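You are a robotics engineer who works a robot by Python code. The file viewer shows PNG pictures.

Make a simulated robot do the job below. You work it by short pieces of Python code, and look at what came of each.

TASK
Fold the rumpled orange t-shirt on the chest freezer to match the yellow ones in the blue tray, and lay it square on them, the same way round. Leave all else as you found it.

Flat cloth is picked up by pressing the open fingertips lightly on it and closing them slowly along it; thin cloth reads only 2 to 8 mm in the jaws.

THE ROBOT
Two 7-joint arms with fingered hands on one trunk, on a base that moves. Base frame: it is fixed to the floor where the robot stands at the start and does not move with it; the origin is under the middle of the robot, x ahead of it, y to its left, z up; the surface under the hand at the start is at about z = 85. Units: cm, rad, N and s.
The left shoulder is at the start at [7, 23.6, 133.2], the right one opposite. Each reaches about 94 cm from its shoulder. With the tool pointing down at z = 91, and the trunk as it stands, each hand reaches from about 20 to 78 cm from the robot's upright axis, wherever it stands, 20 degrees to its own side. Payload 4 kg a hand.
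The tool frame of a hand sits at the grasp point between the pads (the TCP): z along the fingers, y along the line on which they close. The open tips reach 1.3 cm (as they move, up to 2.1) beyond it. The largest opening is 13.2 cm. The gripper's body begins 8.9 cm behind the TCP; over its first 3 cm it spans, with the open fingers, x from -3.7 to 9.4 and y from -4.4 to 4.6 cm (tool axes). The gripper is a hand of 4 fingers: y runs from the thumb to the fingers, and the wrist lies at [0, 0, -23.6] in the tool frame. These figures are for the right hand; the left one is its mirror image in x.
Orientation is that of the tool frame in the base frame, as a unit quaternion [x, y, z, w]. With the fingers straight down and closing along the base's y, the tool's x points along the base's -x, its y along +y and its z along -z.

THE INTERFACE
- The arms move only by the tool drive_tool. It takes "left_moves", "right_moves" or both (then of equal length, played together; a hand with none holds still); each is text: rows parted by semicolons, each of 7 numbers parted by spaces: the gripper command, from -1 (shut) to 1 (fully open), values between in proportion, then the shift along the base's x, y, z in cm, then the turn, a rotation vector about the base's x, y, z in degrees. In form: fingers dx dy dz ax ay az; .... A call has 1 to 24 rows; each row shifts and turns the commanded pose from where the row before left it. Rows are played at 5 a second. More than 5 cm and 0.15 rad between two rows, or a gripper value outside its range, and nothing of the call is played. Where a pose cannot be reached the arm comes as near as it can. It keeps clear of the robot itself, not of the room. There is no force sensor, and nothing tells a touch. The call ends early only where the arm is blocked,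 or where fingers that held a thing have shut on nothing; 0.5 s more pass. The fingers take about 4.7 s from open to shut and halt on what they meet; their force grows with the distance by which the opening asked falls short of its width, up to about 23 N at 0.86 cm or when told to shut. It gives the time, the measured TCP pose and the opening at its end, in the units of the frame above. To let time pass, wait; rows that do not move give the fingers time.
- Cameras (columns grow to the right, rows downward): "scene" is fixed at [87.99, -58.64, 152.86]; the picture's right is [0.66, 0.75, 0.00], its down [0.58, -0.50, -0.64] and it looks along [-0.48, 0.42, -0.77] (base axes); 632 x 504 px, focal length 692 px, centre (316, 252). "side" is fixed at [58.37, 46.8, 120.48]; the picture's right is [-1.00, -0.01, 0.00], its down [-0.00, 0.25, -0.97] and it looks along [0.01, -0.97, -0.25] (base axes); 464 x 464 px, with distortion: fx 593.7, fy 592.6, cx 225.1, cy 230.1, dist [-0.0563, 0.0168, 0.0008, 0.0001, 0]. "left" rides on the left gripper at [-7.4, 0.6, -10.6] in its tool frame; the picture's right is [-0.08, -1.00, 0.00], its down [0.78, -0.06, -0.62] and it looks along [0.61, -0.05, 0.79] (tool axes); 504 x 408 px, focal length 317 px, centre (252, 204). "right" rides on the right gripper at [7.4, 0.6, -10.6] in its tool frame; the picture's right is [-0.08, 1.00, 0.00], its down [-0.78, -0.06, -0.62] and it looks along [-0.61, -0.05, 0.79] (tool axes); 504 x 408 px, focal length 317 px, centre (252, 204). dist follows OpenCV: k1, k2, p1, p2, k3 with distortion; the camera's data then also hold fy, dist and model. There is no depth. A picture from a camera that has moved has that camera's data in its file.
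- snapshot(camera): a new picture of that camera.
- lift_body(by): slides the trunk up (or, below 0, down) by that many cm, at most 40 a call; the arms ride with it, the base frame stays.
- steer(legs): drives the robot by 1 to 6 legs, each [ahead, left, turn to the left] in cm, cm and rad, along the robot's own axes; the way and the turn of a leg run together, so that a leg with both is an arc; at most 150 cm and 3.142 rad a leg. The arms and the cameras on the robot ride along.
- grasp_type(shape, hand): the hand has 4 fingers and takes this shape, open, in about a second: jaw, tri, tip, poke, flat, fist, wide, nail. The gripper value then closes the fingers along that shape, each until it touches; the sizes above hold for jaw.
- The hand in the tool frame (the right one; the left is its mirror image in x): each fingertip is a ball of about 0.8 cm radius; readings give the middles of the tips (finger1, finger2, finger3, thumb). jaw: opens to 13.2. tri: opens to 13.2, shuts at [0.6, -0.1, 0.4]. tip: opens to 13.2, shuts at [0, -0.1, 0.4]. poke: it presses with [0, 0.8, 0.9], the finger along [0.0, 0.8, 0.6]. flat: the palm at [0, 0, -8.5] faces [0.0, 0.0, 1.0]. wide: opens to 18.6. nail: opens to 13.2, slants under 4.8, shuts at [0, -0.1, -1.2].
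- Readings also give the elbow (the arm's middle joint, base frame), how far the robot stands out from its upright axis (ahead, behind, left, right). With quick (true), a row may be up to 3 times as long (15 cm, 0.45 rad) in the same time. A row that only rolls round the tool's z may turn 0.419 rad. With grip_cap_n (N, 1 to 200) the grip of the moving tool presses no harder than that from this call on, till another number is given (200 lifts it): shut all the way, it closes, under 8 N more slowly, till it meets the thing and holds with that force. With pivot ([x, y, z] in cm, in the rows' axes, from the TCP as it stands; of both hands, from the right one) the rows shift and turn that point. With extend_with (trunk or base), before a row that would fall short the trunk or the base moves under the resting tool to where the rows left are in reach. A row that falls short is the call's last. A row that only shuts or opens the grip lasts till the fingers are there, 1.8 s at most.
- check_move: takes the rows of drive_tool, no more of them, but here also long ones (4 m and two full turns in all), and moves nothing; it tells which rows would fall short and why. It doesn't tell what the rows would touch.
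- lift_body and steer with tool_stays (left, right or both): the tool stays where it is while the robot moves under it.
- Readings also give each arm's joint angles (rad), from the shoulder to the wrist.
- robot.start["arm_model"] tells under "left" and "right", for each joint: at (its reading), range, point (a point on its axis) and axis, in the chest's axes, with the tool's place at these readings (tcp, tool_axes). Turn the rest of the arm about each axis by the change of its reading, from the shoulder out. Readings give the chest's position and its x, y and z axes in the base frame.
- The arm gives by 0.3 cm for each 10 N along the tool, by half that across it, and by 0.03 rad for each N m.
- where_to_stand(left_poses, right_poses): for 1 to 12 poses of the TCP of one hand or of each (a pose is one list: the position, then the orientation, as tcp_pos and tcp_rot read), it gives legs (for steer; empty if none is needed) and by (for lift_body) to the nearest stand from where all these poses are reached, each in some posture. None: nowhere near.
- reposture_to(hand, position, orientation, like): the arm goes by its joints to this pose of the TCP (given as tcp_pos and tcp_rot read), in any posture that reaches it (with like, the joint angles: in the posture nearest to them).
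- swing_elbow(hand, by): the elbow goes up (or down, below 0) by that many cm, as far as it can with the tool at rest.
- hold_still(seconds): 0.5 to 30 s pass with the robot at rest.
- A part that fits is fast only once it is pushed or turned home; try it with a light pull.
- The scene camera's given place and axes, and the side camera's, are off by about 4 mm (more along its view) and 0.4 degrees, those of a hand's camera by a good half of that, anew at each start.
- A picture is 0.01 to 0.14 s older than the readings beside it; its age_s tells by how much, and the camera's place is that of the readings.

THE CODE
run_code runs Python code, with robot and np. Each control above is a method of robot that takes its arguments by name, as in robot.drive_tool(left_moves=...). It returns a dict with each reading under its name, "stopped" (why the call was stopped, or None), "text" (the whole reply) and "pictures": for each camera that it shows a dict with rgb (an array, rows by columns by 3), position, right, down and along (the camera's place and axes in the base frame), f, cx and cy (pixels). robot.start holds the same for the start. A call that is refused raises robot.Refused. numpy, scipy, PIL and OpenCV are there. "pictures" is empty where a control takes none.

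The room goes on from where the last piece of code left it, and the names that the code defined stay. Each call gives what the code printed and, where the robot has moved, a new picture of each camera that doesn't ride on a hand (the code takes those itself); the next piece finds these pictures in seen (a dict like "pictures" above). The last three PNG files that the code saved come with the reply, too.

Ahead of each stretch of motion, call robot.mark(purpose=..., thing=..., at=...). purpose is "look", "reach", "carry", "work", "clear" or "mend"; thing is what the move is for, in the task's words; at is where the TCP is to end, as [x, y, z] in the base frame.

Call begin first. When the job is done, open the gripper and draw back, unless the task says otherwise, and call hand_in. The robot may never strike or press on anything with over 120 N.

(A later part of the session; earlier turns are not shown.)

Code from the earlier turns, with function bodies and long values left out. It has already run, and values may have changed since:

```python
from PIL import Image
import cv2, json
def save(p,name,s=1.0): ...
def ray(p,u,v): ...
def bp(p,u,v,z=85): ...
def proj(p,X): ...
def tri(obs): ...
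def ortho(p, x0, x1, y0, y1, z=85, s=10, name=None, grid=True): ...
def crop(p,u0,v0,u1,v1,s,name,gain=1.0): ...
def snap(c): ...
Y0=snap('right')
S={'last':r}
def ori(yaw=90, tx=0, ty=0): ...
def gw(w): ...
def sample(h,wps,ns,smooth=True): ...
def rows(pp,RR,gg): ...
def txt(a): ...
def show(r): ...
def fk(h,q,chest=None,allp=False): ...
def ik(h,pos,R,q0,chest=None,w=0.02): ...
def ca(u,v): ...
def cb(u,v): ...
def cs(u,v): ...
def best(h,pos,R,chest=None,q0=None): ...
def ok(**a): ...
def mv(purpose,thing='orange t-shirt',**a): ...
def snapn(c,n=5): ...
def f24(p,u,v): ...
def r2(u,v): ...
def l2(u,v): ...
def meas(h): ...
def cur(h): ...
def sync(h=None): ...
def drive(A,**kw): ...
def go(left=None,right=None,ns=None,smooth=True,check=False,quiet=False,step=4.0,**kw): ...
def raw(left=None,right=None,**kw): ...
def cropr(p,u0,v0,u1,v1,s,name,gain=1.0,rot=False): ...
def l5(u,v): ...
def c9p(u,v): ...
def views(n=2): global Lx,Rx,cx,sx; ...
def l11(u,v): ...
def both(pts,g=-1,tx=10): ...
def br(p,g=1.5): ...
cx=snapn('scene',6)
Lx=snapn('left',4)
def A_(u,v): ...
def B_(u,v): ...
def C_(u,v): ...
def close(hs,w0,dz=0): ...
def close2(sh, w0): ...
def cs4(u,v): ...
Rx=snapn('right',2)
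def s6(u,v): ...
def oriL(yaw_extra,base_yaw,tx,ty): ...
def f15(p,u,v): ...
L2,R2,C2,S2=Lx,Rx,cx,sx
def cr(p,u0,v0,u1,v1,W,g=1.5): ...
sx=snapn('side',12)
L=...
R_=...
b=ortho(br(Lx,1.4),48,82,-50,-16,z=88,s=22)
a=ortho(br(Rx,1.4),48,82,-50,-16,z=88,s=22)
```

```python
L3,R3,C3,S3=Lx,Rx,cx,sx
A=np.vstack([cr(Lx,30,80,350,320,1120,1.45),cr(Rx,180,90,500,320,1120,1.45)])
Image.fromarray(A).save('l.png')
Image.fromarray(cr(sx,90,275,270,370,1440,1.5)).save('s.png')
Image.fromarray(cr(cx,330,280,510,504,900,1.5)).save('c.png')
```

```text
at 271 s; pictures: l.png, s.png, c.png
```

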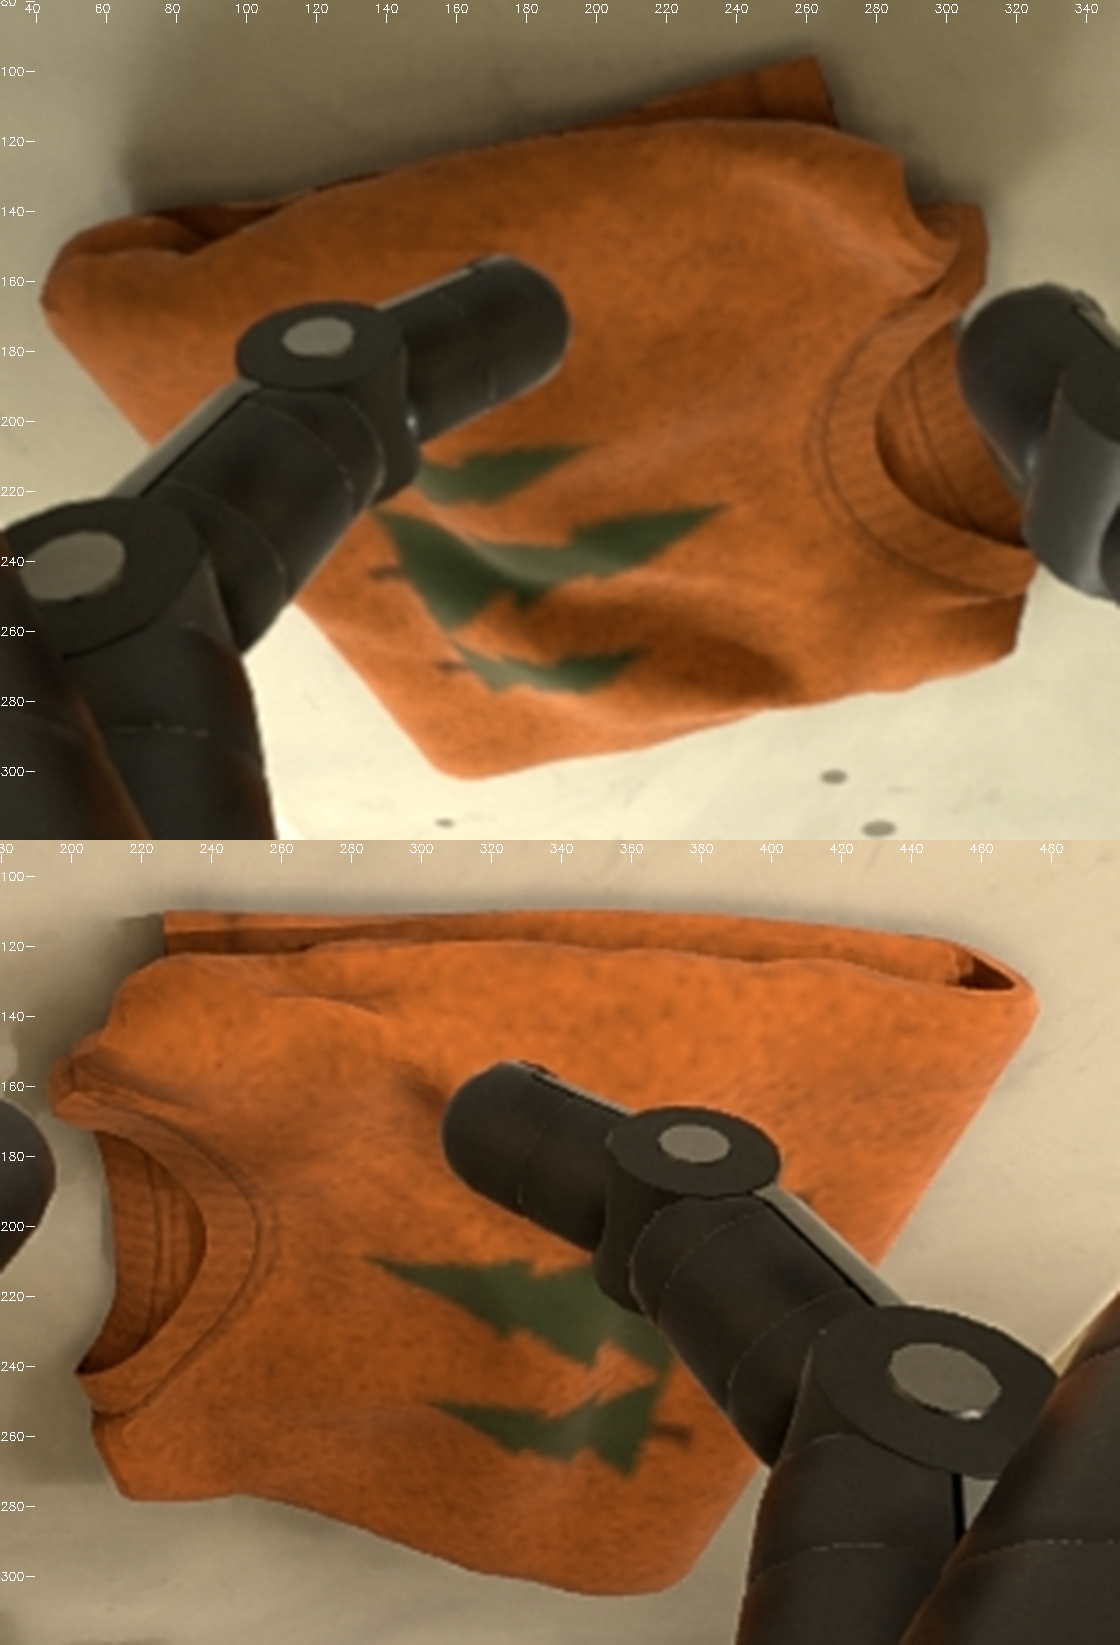

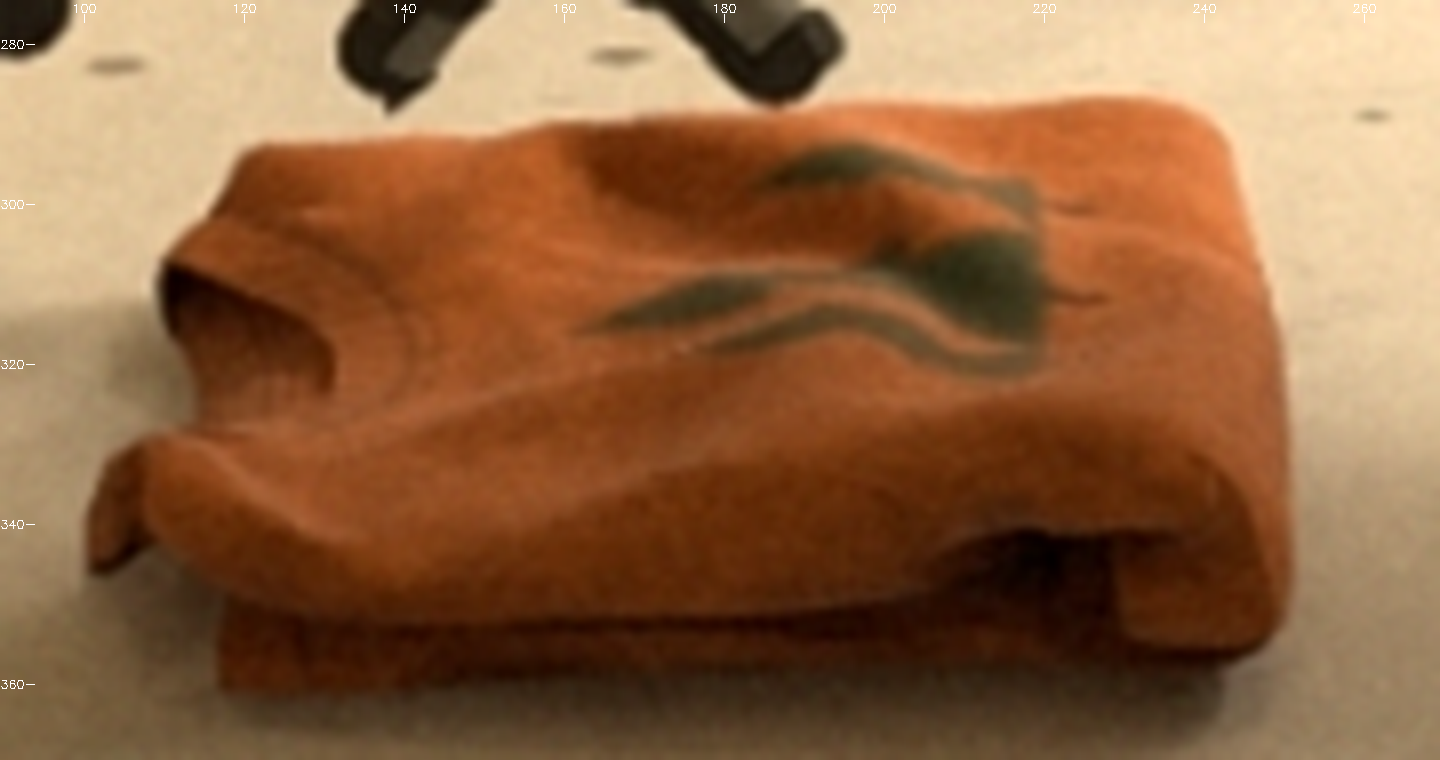

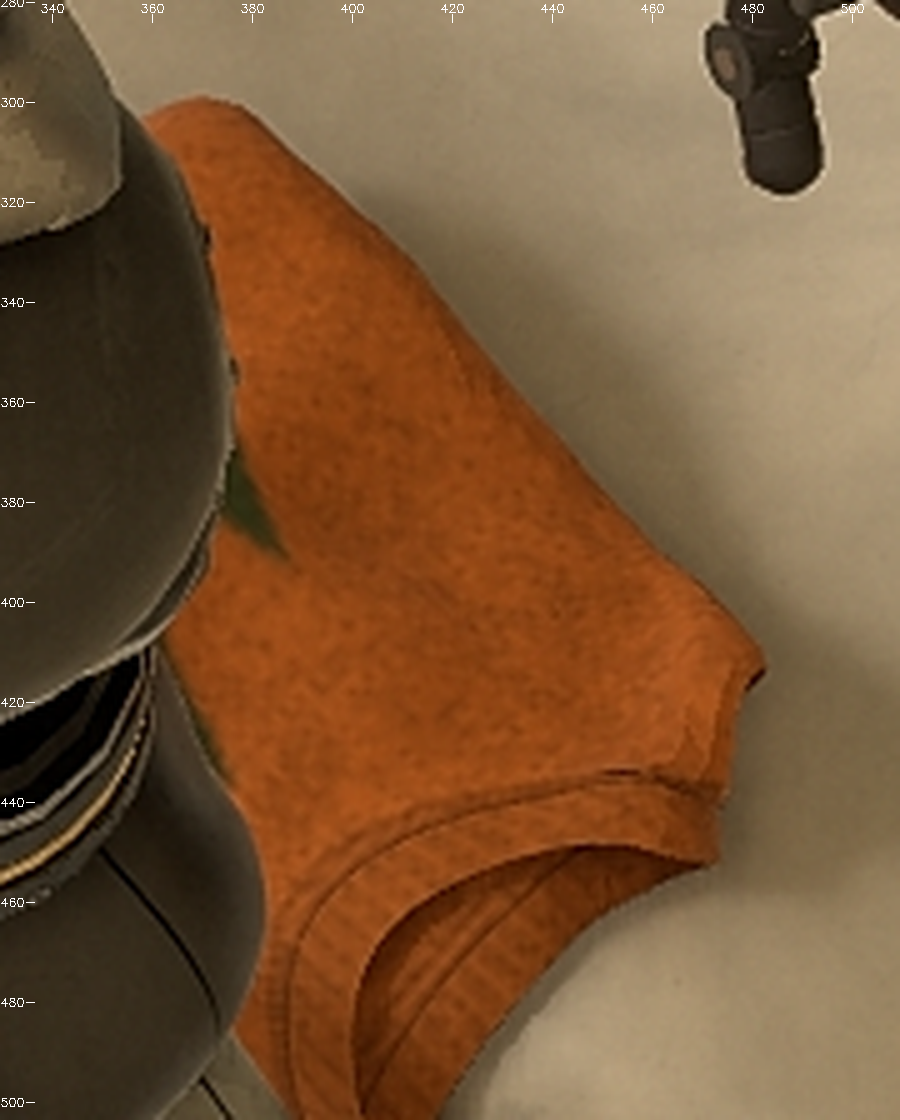

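```python
print('tree top',tri([(L3,238,224),(R3,283,209),(S3,161,316)]))
print('left tree top',tri([(L3,199,207),(R3,301,250),(S3,175,318),(C3,387,391)]))
print('L hem',tri([(L3,262,96),(S3,117,358)]))
print('R hem',bp(R3,226,110,85.7).round(1))
print('L shoulder',tri([(L3,287,126),(R3,214,277),(S3,108,333),(C3,482,413)]))
print('R shoulder',tri([(L3,319,266),(R3,214,130),(S3,121,293)]))
for u,v in [(150,130),(200,115),(100,137),(60,143)]: print('L edge',bp(L3,u,v,86.2).round(1))
for u,v in [(260,111),(300,110),(350,110),(400,113),(450,118)]: print('R low edge',bp(R3,u,v,86.0).round(1))
for u,v in [(240,123),(300,118),(350,121),(400,124),(450,131)]: print('R top edge',bp(R3,u,v,87.3).round(1))
for u,v in [(130,361),(160,359),(200,357),(240,357)]: print('L bottom',bp(S3,u,v,85.2).round(1))
print('fold L',bp(L3,42,165,88).round(1),'fold R',bp(R3,476,138,87.6).round(1), tri([(L3,155,299),(R3,476,138)]))
```

```text
tree top (array([ 68.93, -34.09,  87.08]), [0.3, 0.22, 0.12])
left tree top (array([ 66.47, -30.13,  88.42]), [0.33, 0.2, 0.11, 0.14])
L hem (array([ 73.38, -23.  ,  85.67]), [0.1, 0.1])
R hem [ 74.6 -42.1  85.7]
L shoulder (array([ 74.59, -24.4 ,  88.41]), [0.36, 0.28, 0.15, 0.09])
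R shoulder (array([ 75.88, -41.39,  87.74]), [0.46, 0.61, 0.18])
L edge [ 64.7 -23.7  86.2]
L edge [ 68.8 -23.3  86.2]
L edge [ 60.6 -23.5  86.2]
L edge [ 57.3 -23.4  86.2]
R low edge [ 72.1 -42.5  86. ]
R low edge [ 69.2 -43.   86. ]
R low edge [ 65.5 -43.5  86. ]
R low edge [ 61.8 -43.8  86. ]
R low edge [ 57.9 -43.9  86. ]
R top edge [ 73.5 -42.   87.3]
R top edge [ 69.3 -43.   87.3]
R top edge [ 65.7 -43.3  87.3]
R top edge [ 62.1 -43.5  87.3]
R top edge [ 58.3 -43.5  87.3]
L bottom [ 71.6 -23.2  85.2]
L bottom [ 67.8 -23.8  85.2]
L bottom [ 62.6 -24.5  85.2]
L bottom [ 57.4 -24.6  85.2]
fold L [ 56.3 -24.1  88. ] fold R [ 56.3 -43.3  87.6] (array([ 57.02, -43.61,  88.  ]), [0.27, 0.27])
at 271 s; pictures: none, as the robot has not moved
```

```python
r=mv('reach',left=[((70.6,-23.2,93.5),ori(25,-5,0),gw(4.6)),((70.0,-24.2,89.5),ori(3,-5,0),gw(4.6)),((70.0,-24.3,86.6),ori(3,-5,0),gw(4.6))],
 right=[((71.3,-43,93.5),ori(158,5,0),gw(4.6)),((71,-41.6,89.5),ori(183,5,0),gw(4.6)),((71.0,-41.5,86.5),ori(183,5,0),gw(4.6))],ns=[9,5,3])
views(3);print(r['left_fingertips'],r['right_fingertips']);save(sx,'s.png',2)
```

```text
left [69.91, -24.33, 86.89] [-0.024, 0.999, -0.045, 0.001] w 4.53 j [1.627, 0.251, -2.18, 1.293, -0.922, 0.241, -1.986] el [51.31, -4.31, 132.39]
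right [70.91, -41.46, 86.68] [0.999, 0.025, 0.003, -0.044] w 4.56 j [1.625, 0.169, -2.217, 1.211, -0.895, 0.293, -2.066] el [51.52, -60.88, 132.21]
stopped None t 274.5 chest [10.32, -33.85, 132.21]
[[-2.35, 10.11, -1.1], [-0.06, 3.04, 0.5], [2.35, 10.16, -1.27], [0.02, -3.36, 0.37]] [[2.3, 10.33, -1.25], [-0.01, 3.1, 0.52], [-2.29, 10.16, -1.23], [0.05, -3.34, 0.36]]
at 274 s; pictures: scene, side, l.png, s.png
```

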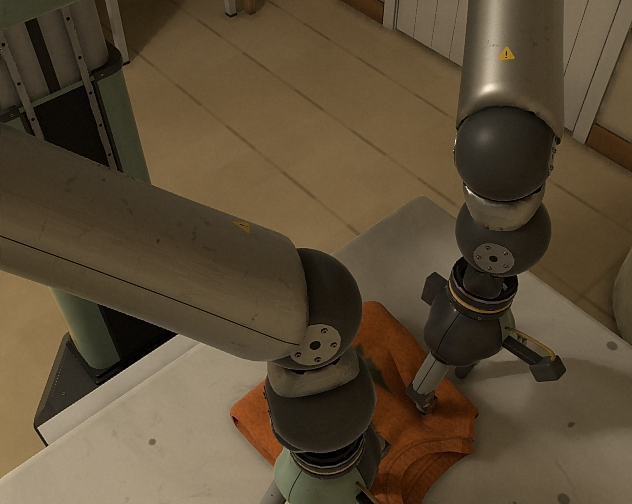

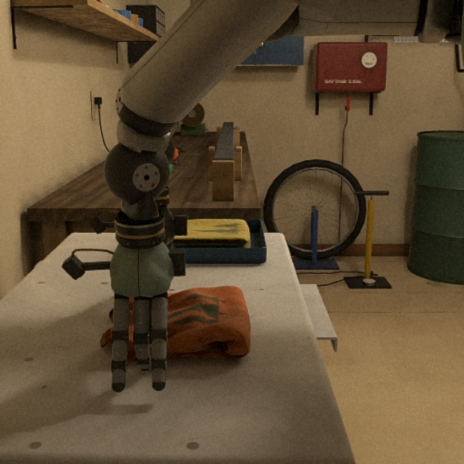

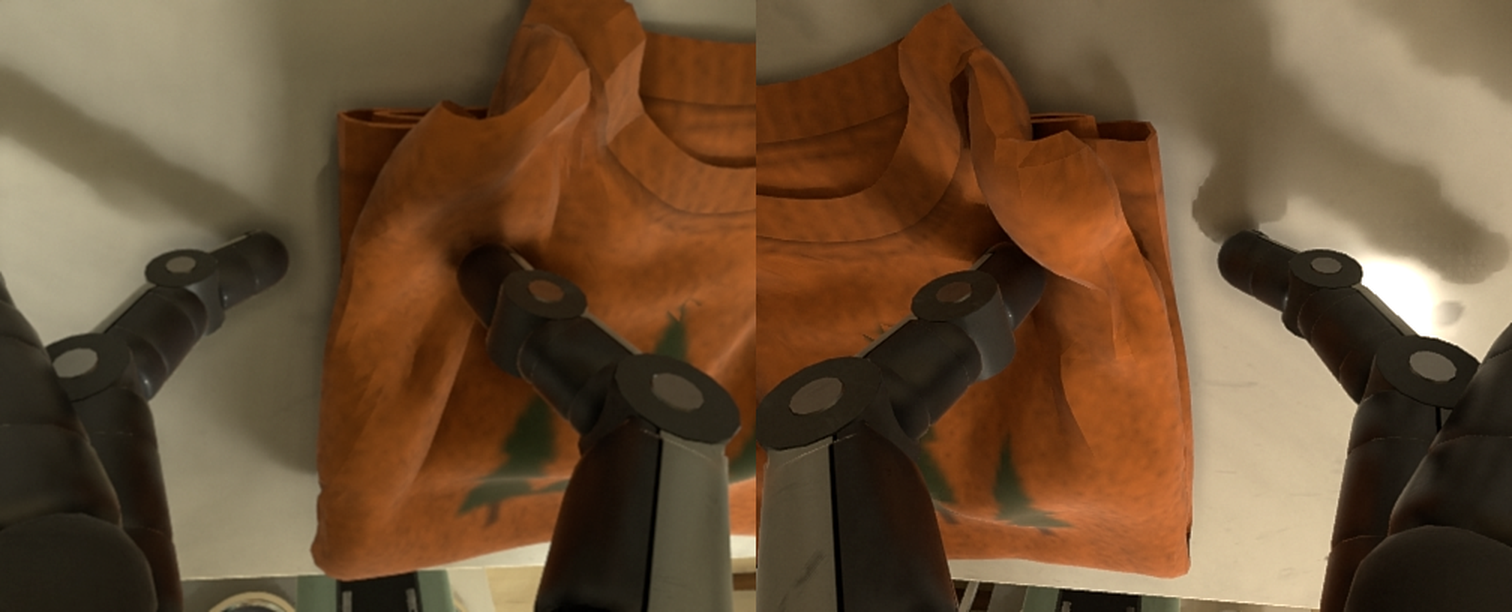

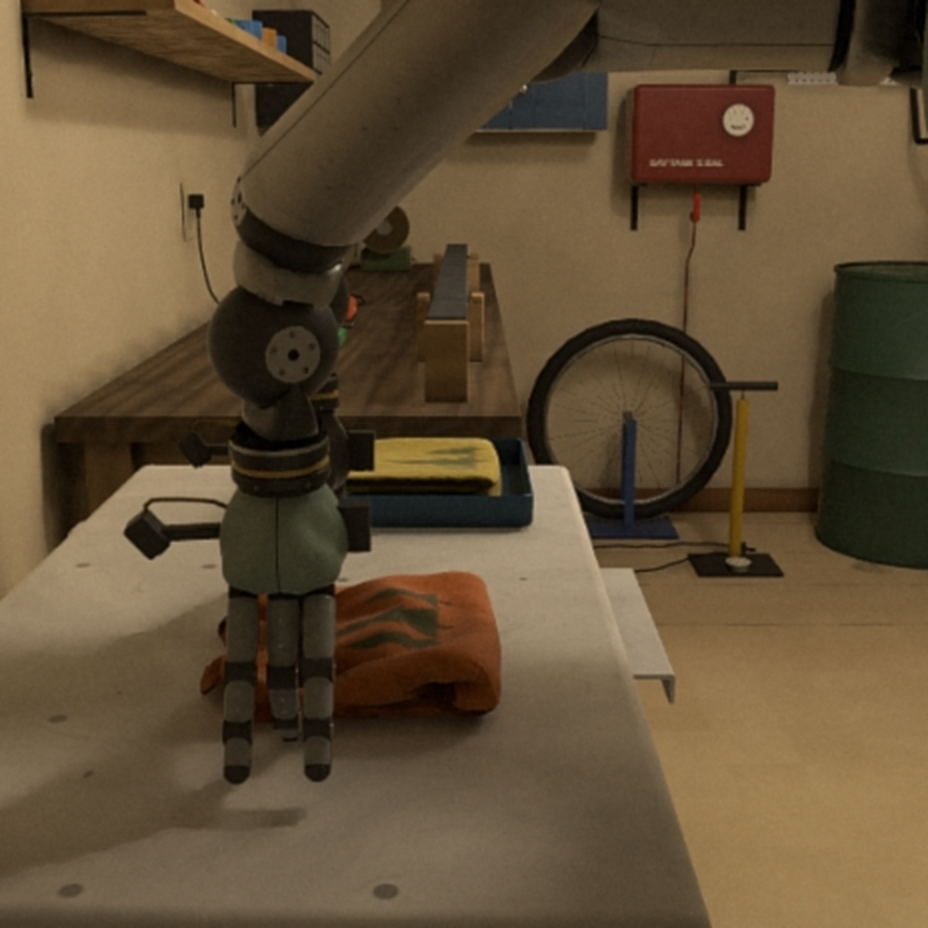

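```python
robot.mark(purpose='reach',thing='orange t-shirt',at=[71,-40.6,86.4])
A=lambda dx,dy,dz:[[gw(w),dx/4,dy/4,dz/4,0,0,0] for w in (3.9,3.2,2.5,1.8)]+[[-1,0,0,0,0,0,0]]*2
r=raw(left=A(0,-0.9,-0.15),right=A(0,0.9,-0.2))
print(r['left_fingertips'],r['right_fingertips'])
r=mv('carry',left=[((69.3,-25.0,92),ori(3,-5,0),-1)],right=[((70.0,-40.8,92),ori(183,5,0),-1)],ns=[5])
views(3);save(sx,'s.png',2)
```

```text
left [69.92, -25.31, 86.84] [-0.024, 0.999, -0.043, 0.001] w 1.57 j [1.621, 0.225, -2.176, 1.276, -0.927, 0.243, -1.976] el [51.4, -5.09, 132.17]
right [70.96, -40.5, 86.61] [0.999, 0.025, 0.003, -0.046] w 0.92 j [1.618, 0.15, -2.211, 1.196, -0.895, 0.298, -2.059] el [51.62, -60.21, 132.0]
stopped None t 277.5 chest [10.29, -33.85, 132.2]
[[-2.22, 7.95, 0.27], [-0.01, 0.6, 0.06], [2.33, 7.88, 0.33], [0.05, -1.59, 0.13]] [[2.34, 8.97, -0.1], [-0.05, -0.05, 0.29], [-2.29, 8.75, -0.07], [-0.02, -2.04, 0.29]]
left [69.16, -24.98, 91.94] [-0.021, 0.999, -0.043, 0.001] w 1.23 j [1.721, 0.283, -2.136, 1.403, -0.991, 0.255, -1.941] el [50.89, -3.19, 135.68]
right [69.97, -40.77, 92.04] [0.999, 0.025, 0.002, -0.043] w 0.89 j [1.73, 0.208, -2.164, 1.34, -0.967, 0.3, -2.012] el [51.2, -62.12, 135.91]
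stopped None t 279.0 chest [10.43, -33.87, 132.17]
at 279 s; pictures: scene, side, l.png, s.png
```

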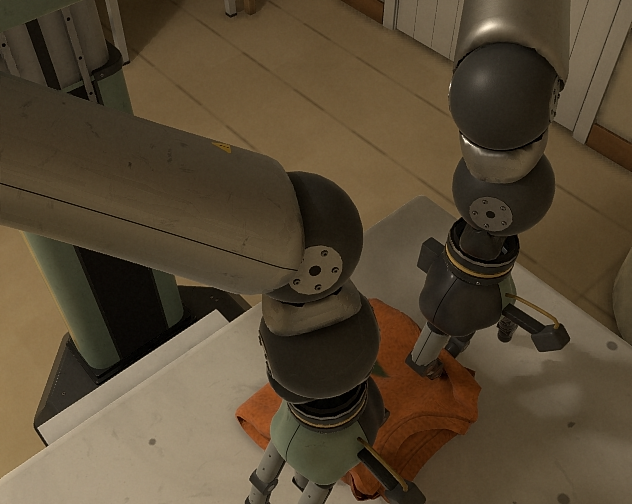

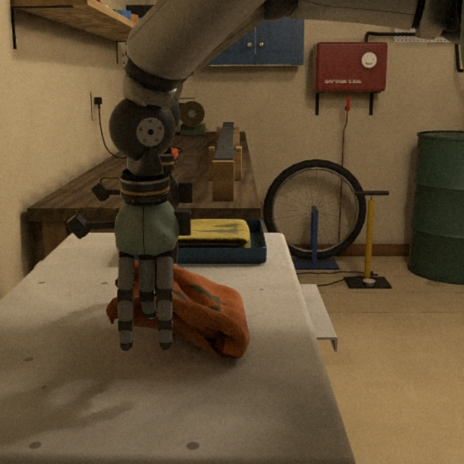

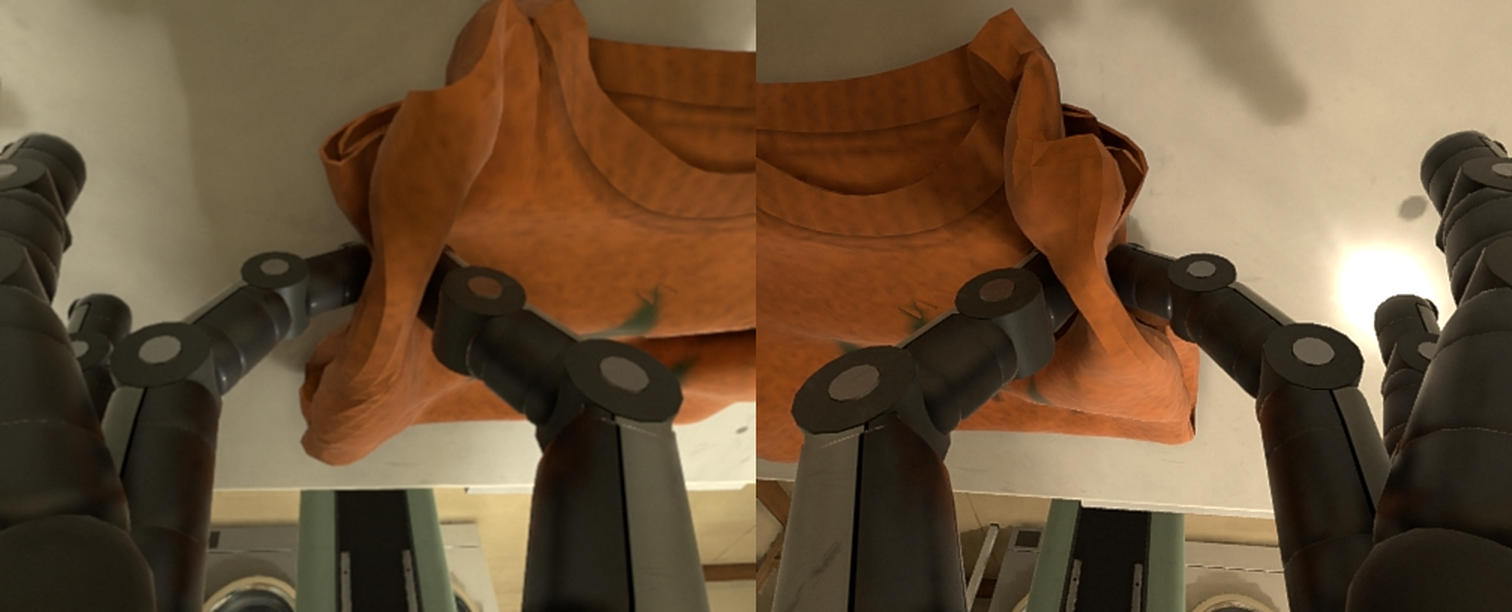

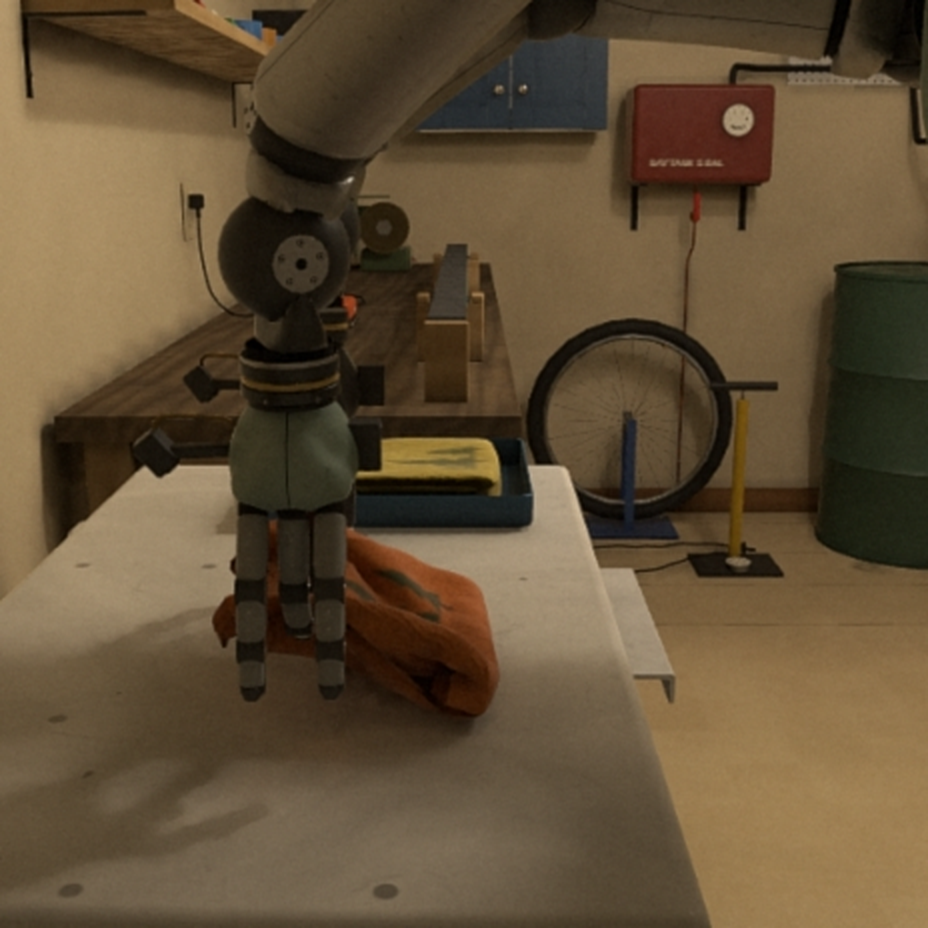

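```python
r=mv('carry',left=[((67.5,-25.0,99),ori(1,-5,3),-1),((66,-25.0,106),ori(0,-5,5),-1)],right=[((67.8,-40.9,99),ori(181,5,3),-1),((66,-40.9,106),ori(180,5,5),-1)],ns=[4,4])
views(3);save(sx,'s.png',2)
```

```text
left [65.87, -24.99, 105.98] [0.004, 0.998, -0.042, -0.04] w 1.22 j [1.965, 0.339, -2.033, 1.541, -1.204, 0.482, -1.95] el [48.58, -1.51, 143.81]
right [65.96, -40.91, 106.04] [0.998, 0.001, -0.043, -0.041] w 0.89 j [1.965, 0.283, -2.039, 1.506, -1.19, 0.506, -1.922] el [48.9, -64.52, 144.0]
stopped None t 281.2 chest [10.39, -33.86, 132.19]
at 282 s; pictures: scene, side, l.png, s.png
```

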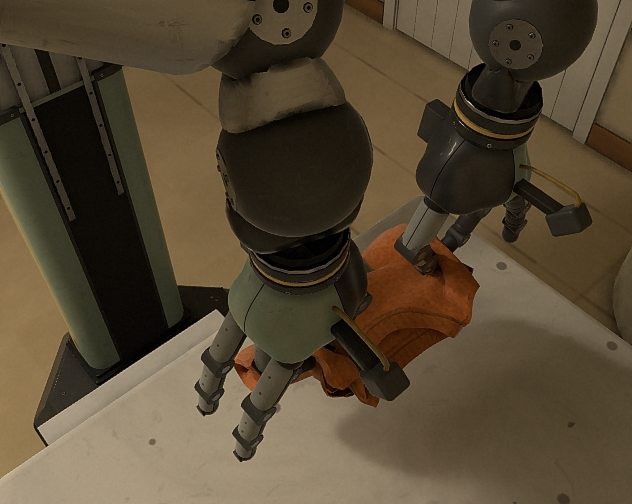

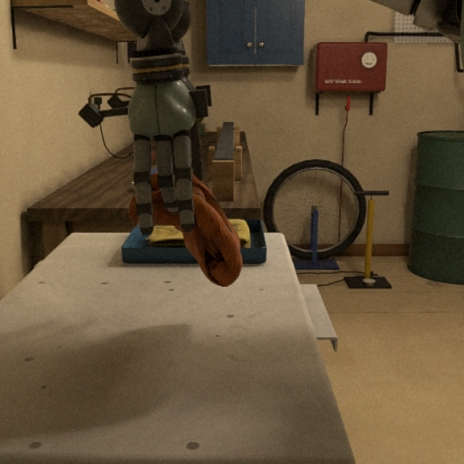

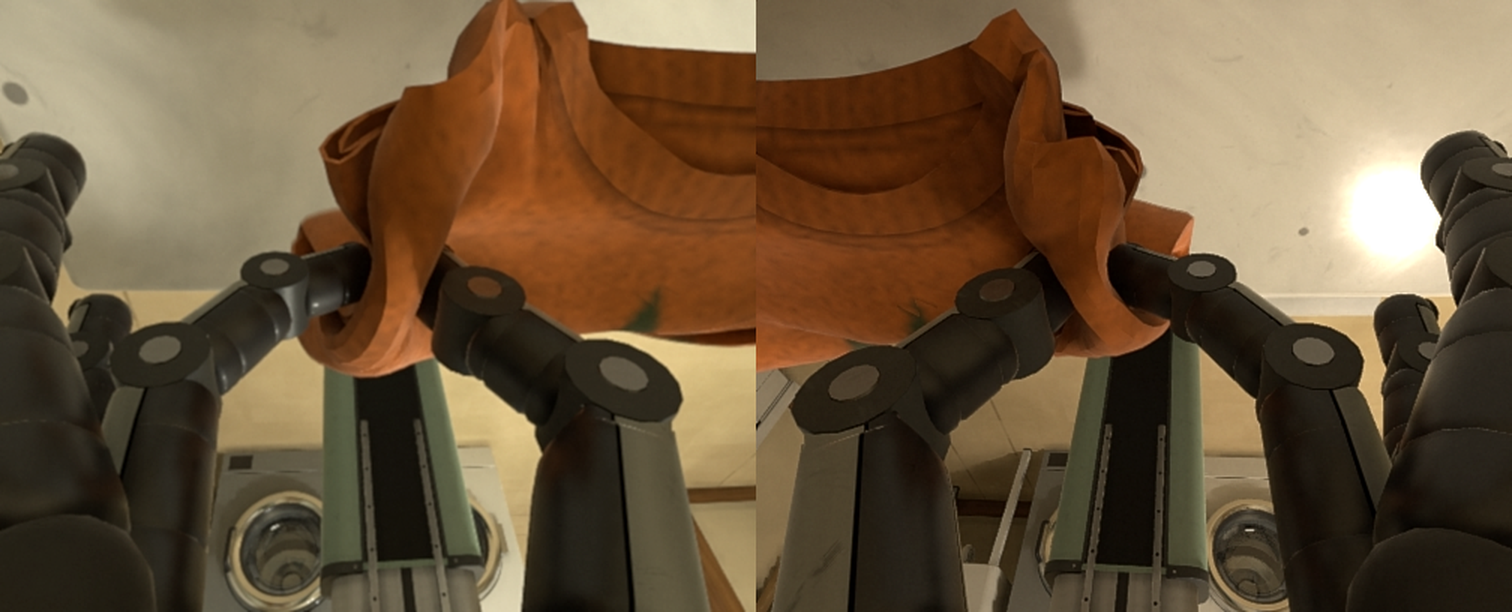

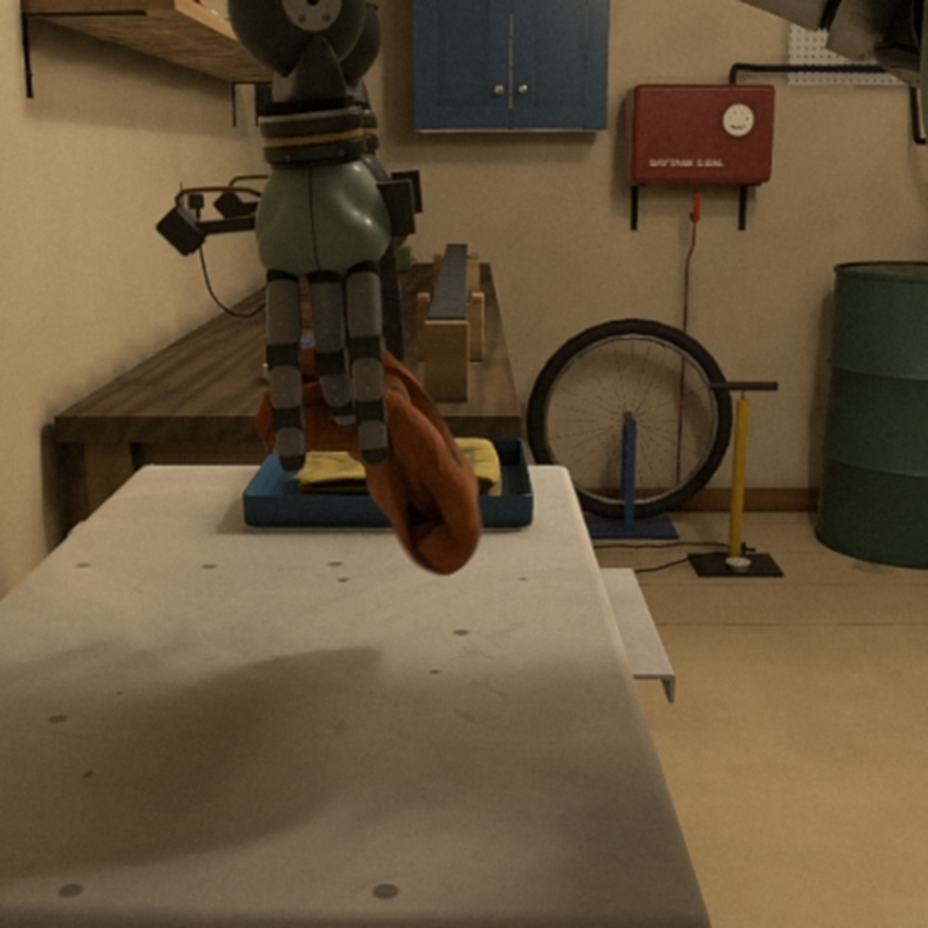

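```python
ims=[ortho(br(p,1.2),-60,70,-150,10,z=0,s=3.5,grid=False) for p in (Lx,Rx,L3,L2)]
for im in ims:
    f=lambda x,y:(int((10-y)*3.5),int((70-x)*3.5))
    cv2.rectangle(im,f(39,-46),f(-22,-110),(255,0,0),1)
Image.fromarray(np.vstack([np.hstack(ims[:2]),np.hstack(ims[2:])])).save('o.png')
print(Y0['position'])
Image.fromarray(np.hstack([cr(Lx,250,200,504,408,700,1.3),cr(Rx,250,200,504,408,700,1.3)])).save('l.png')
```

```text
[ 49.54 -76.67 110.73]
at 282 s; pictures: o.png, l.png
```

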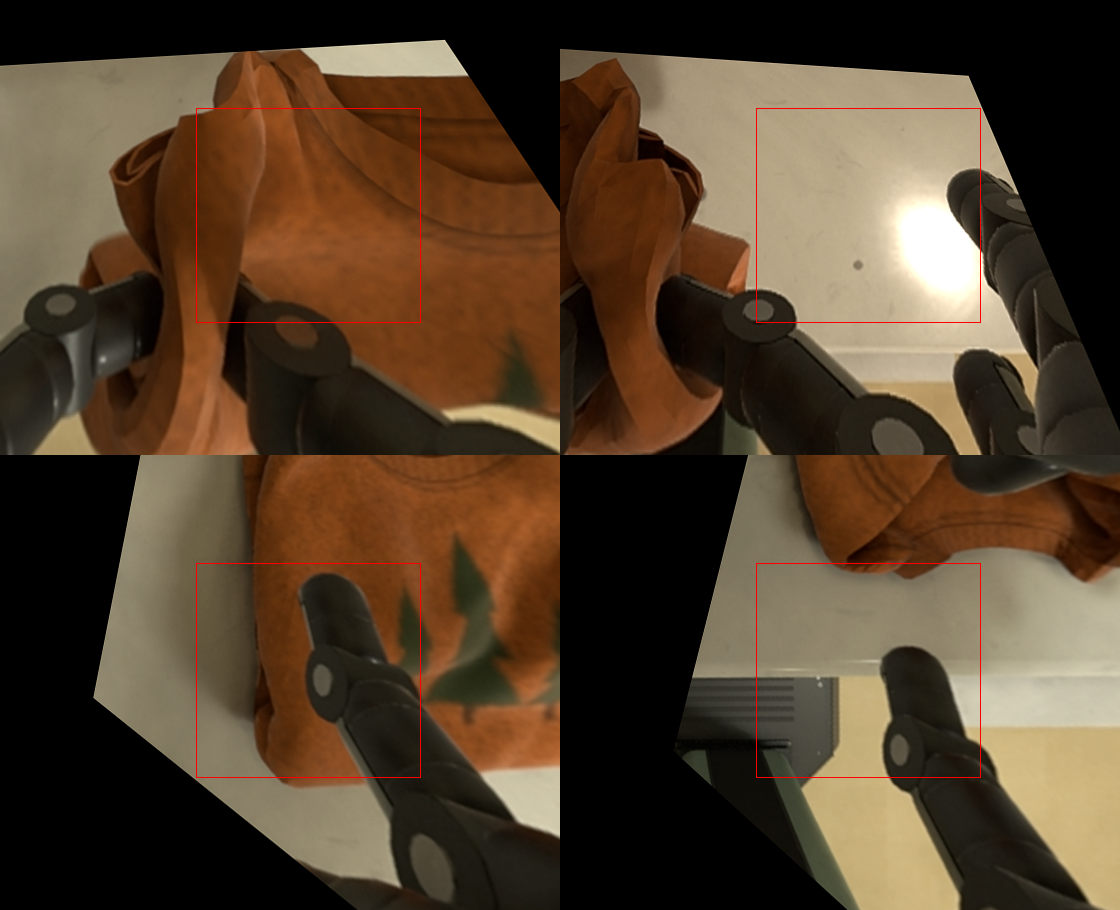

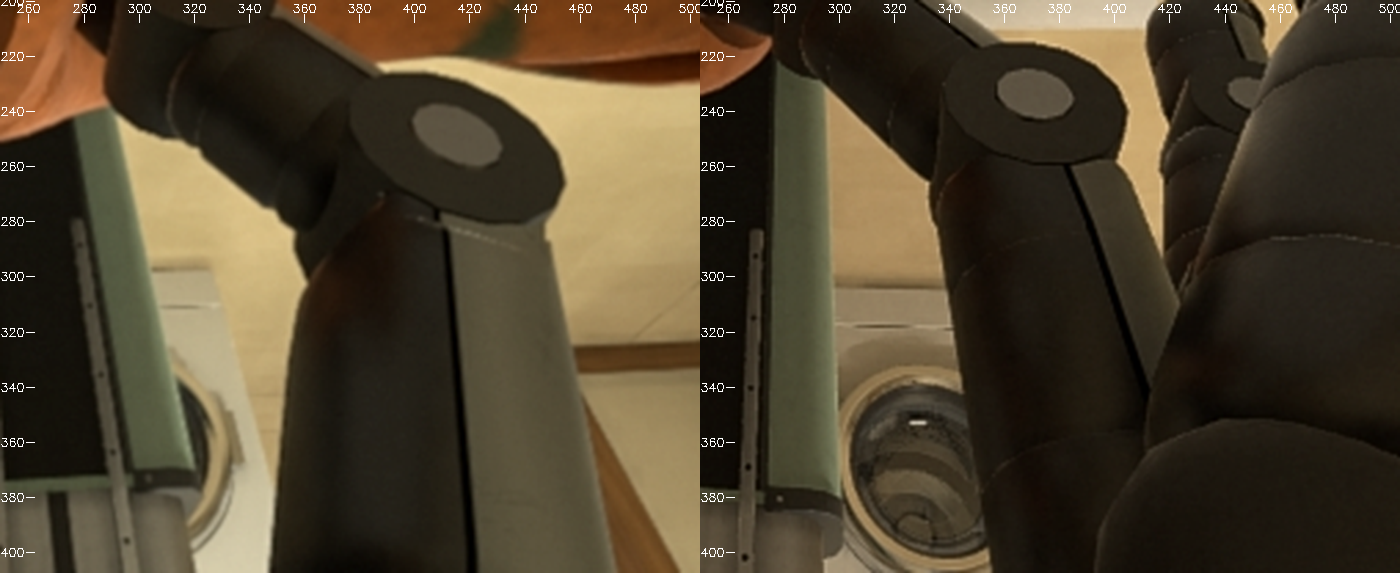

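```python
robot.mark(purpose='carry',thing='orange t-shirt',at=[66,-85.3,106])
r=robot.steer(legs=[[0,-44.4,0]]);S['last']=r;sync();show(r);print(r['text'][-420:])
views(3);save(sx,'s.png',2)
```

```text
left [65.79, -69.02, 105.96] [0.003, 0.998, -0.041, -0.041] w 1.22 j [1.965, 0.339, -2.032, 1.541, -1.204, 0.483, -1.95] el [48.5, -45.49, 143.88]
right [65.93, -84.96, 105.98] [0.998, 0.001, -0.044, -0.042] w 0.89 j [1.965, 0.284, -2.039, 1.508, -1.19, 0.506, -1.922] el [48.8, -108.52, 144.0]
stopped None t 284.8 chest [10.41, -77.92, 132.2]
, [-0.05, -0.05, 0.29], [-2.28, 7.69, 0.47], [0.07, -2.02, 0.3]]
right_joint angles: [1.965, 0.284, -2.039, 1.508, -1.19, 0.506, -1.922]
right_elbow: [48.8, -108.52, 144.0]
trunk travel left (down, up): [-80.1, 13.9]
robot x, y, heading: [9.86, -77.64, 0.001]
stands out: [67.0, 29.0, 40.0, 39.0]
chest position: [10.41, -77.92, 132.2]
chest axes: [[1.0, -0.0012, -0.0044], [0.0012, 1.0, 0.0007], [0.0044, -0.0007, 1.0]]
at 285 s; pictures: scene, side, l.png, s.png
```

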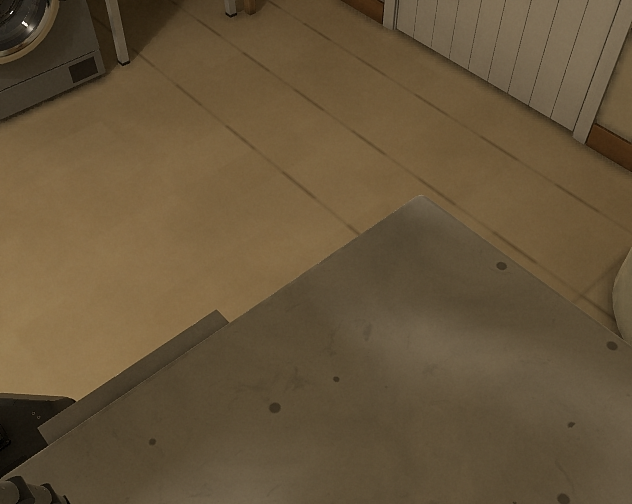

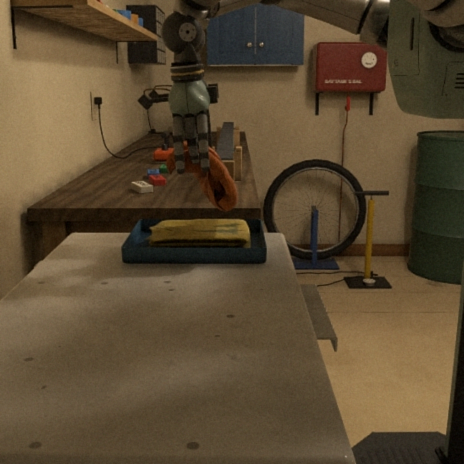

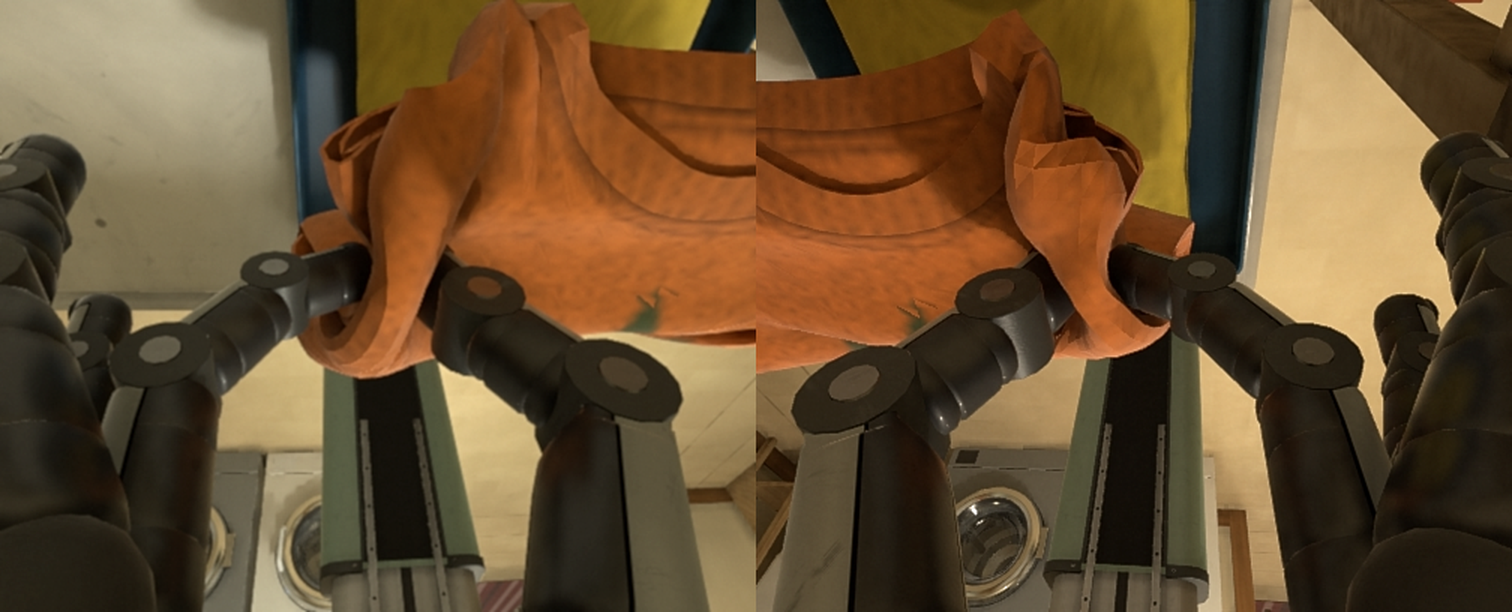

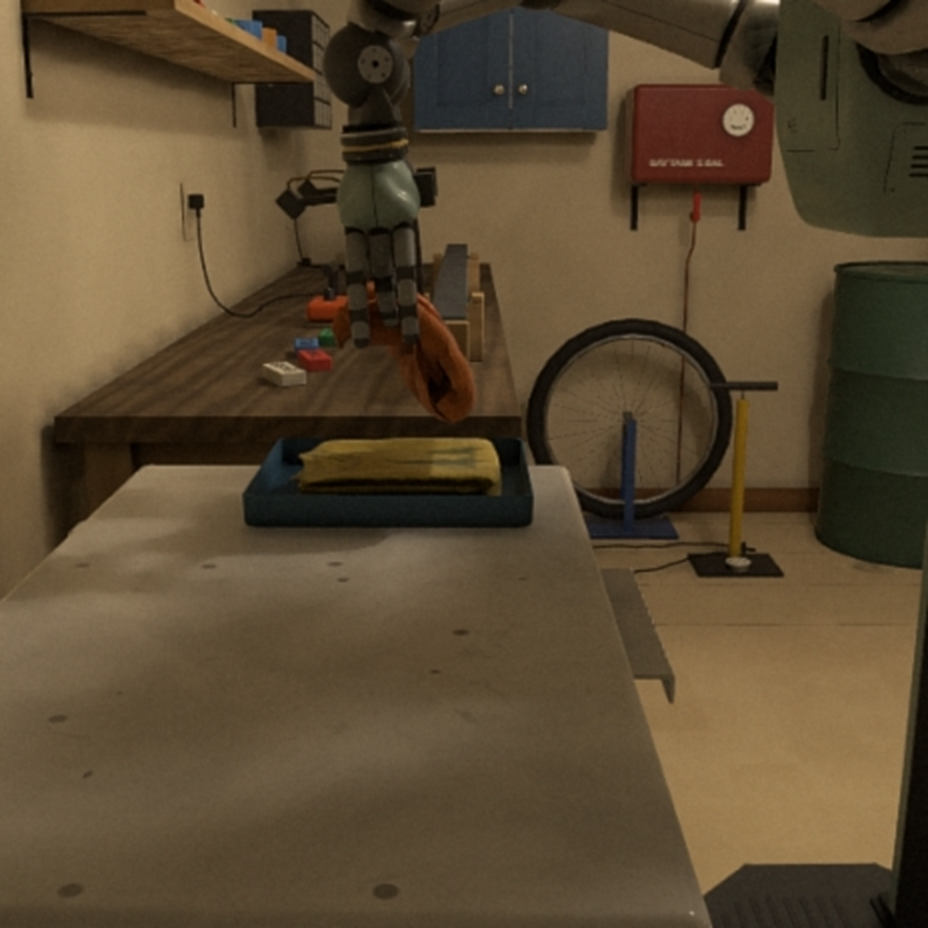

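```python
for u,v in [(237,5),(238,40),(238,72)]: print('yellow L',bp(Lx,u,v,88).round(1))
for u,v in [(293,5),(290,60),(288,130)]: print('yellow R',bp(Rx,u,v,88).round(1))
print('tray L rim',bp(Lx,191,10,88.4).round(1),bp(Lx,198,130,88.4).round(1),'R rim',bp(Rx,342,10,88.4).round(1),bp(Rx,325,165,88.4).round(1))
print('fold corners',bp(Lx,198,160,96).round(1),bp(Rx,292,155,96).round(1))
def bpy(p,u,v,y):
    d=np.array(bp(p,u,v,0))-np.array(p['position']);return np.array(p['position'])+d*(y-p['position'][1])/d[1]
Image.fromarray(cr(sx,120,130,280,275,1120,1.6)).save('s.png')
for nm,u,v in [('bottom',227,210.5),('near',237,197),('yellow near',250,238),('yellow far',149,242),('ytop',200,238)]: print(nm,bpy(sx,u,v,-68.5).round(1))
```

```text
yellow L [ 68.7 -69.   88. ]
yellow L [ 66.3 -69.2  88. ]
yellow L [ 63.7 -69.3  88. ]
yellow R [ 68.6 -86.8  88. ]
yellow R [ 64.6 -86.6  88. ]
yellow R [ 58.  -86.4  88. ]
tray L rim [ 68.3 -65.5  88.4] [ 58.2 -65.6  88.4] R rim [ 68.1 -90.4  88.4] [ 54.  -90.2  88.4]
fold corners [ 60.1 -66.1  96. ] [ 60.5 -86.7  96. ]
bottom [ 59.5 -68.5  95.3]
near [ 57.6 -68.5  98.1]
yellow near [ 54.9 -68.5  89.7]
yellow far [ 75.3 -68.5  88.8]
ytop [ 65.  -68.5  89.7]
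at 285 s; pictures: s.png
```

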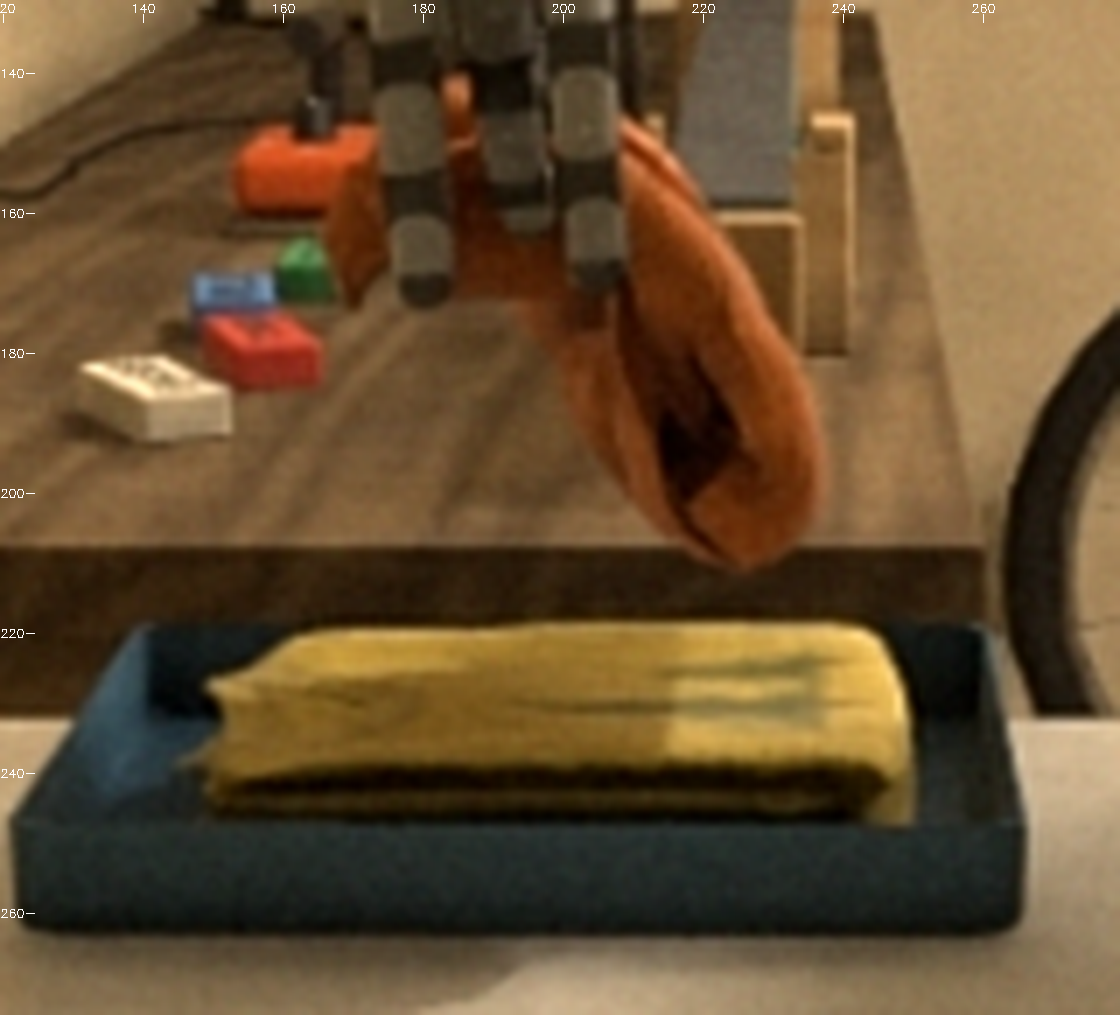

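```python
r=mv('carry',left=[((62.6,-70.0,101.8),ori(0,-5,5),-1),((62.2,-70.0,99.4),ori(0,-5,5),-1),((65.5,-70.0,97),ori(0,-4,4),-1)],
 right=[((62.6,-85.9,101.8),ori(180,5,5),-1),((62.2,-85.9,99.4),ori(180,5,5),-1),((65.5,-85.9,97),ori(180,4,4),-1)],ns=[4,2,4])
views(3)
Image.fromarray(cr(sx,120,130,280,275,1120,1.6)).save('s.png')
for u,v in [(237,5),(238,40)]: print('yellow L',bp(Lx,u,v,88).round(1))
```

```text
left [65.51, -69.93, 96.94] [0.0, 0.999, -0.038, -0.036] w 1.22 j [1.805, 0.305, -2.07, 1.52, -1.105, 0.332, -1.916] el [50.22, -46.51, 138.61]
right [65.52, -85.74, 96.97] [0.999, 0.001, -0.038, -0.033] w 0.89 j [1.815, 0.288, -2.089, 1.511, -1.096, 0.347, -1.913] el [50.22, -108.7, 138.99]
stopped None t 287.2 chest [10.46, -77.81, 132.21]
yellow L [ 70.2 -69.3  88. ]
yellow L [ 68.5 -69.5  88. ]
at 287 s; pictures: scene, side, l.png, s.png
```

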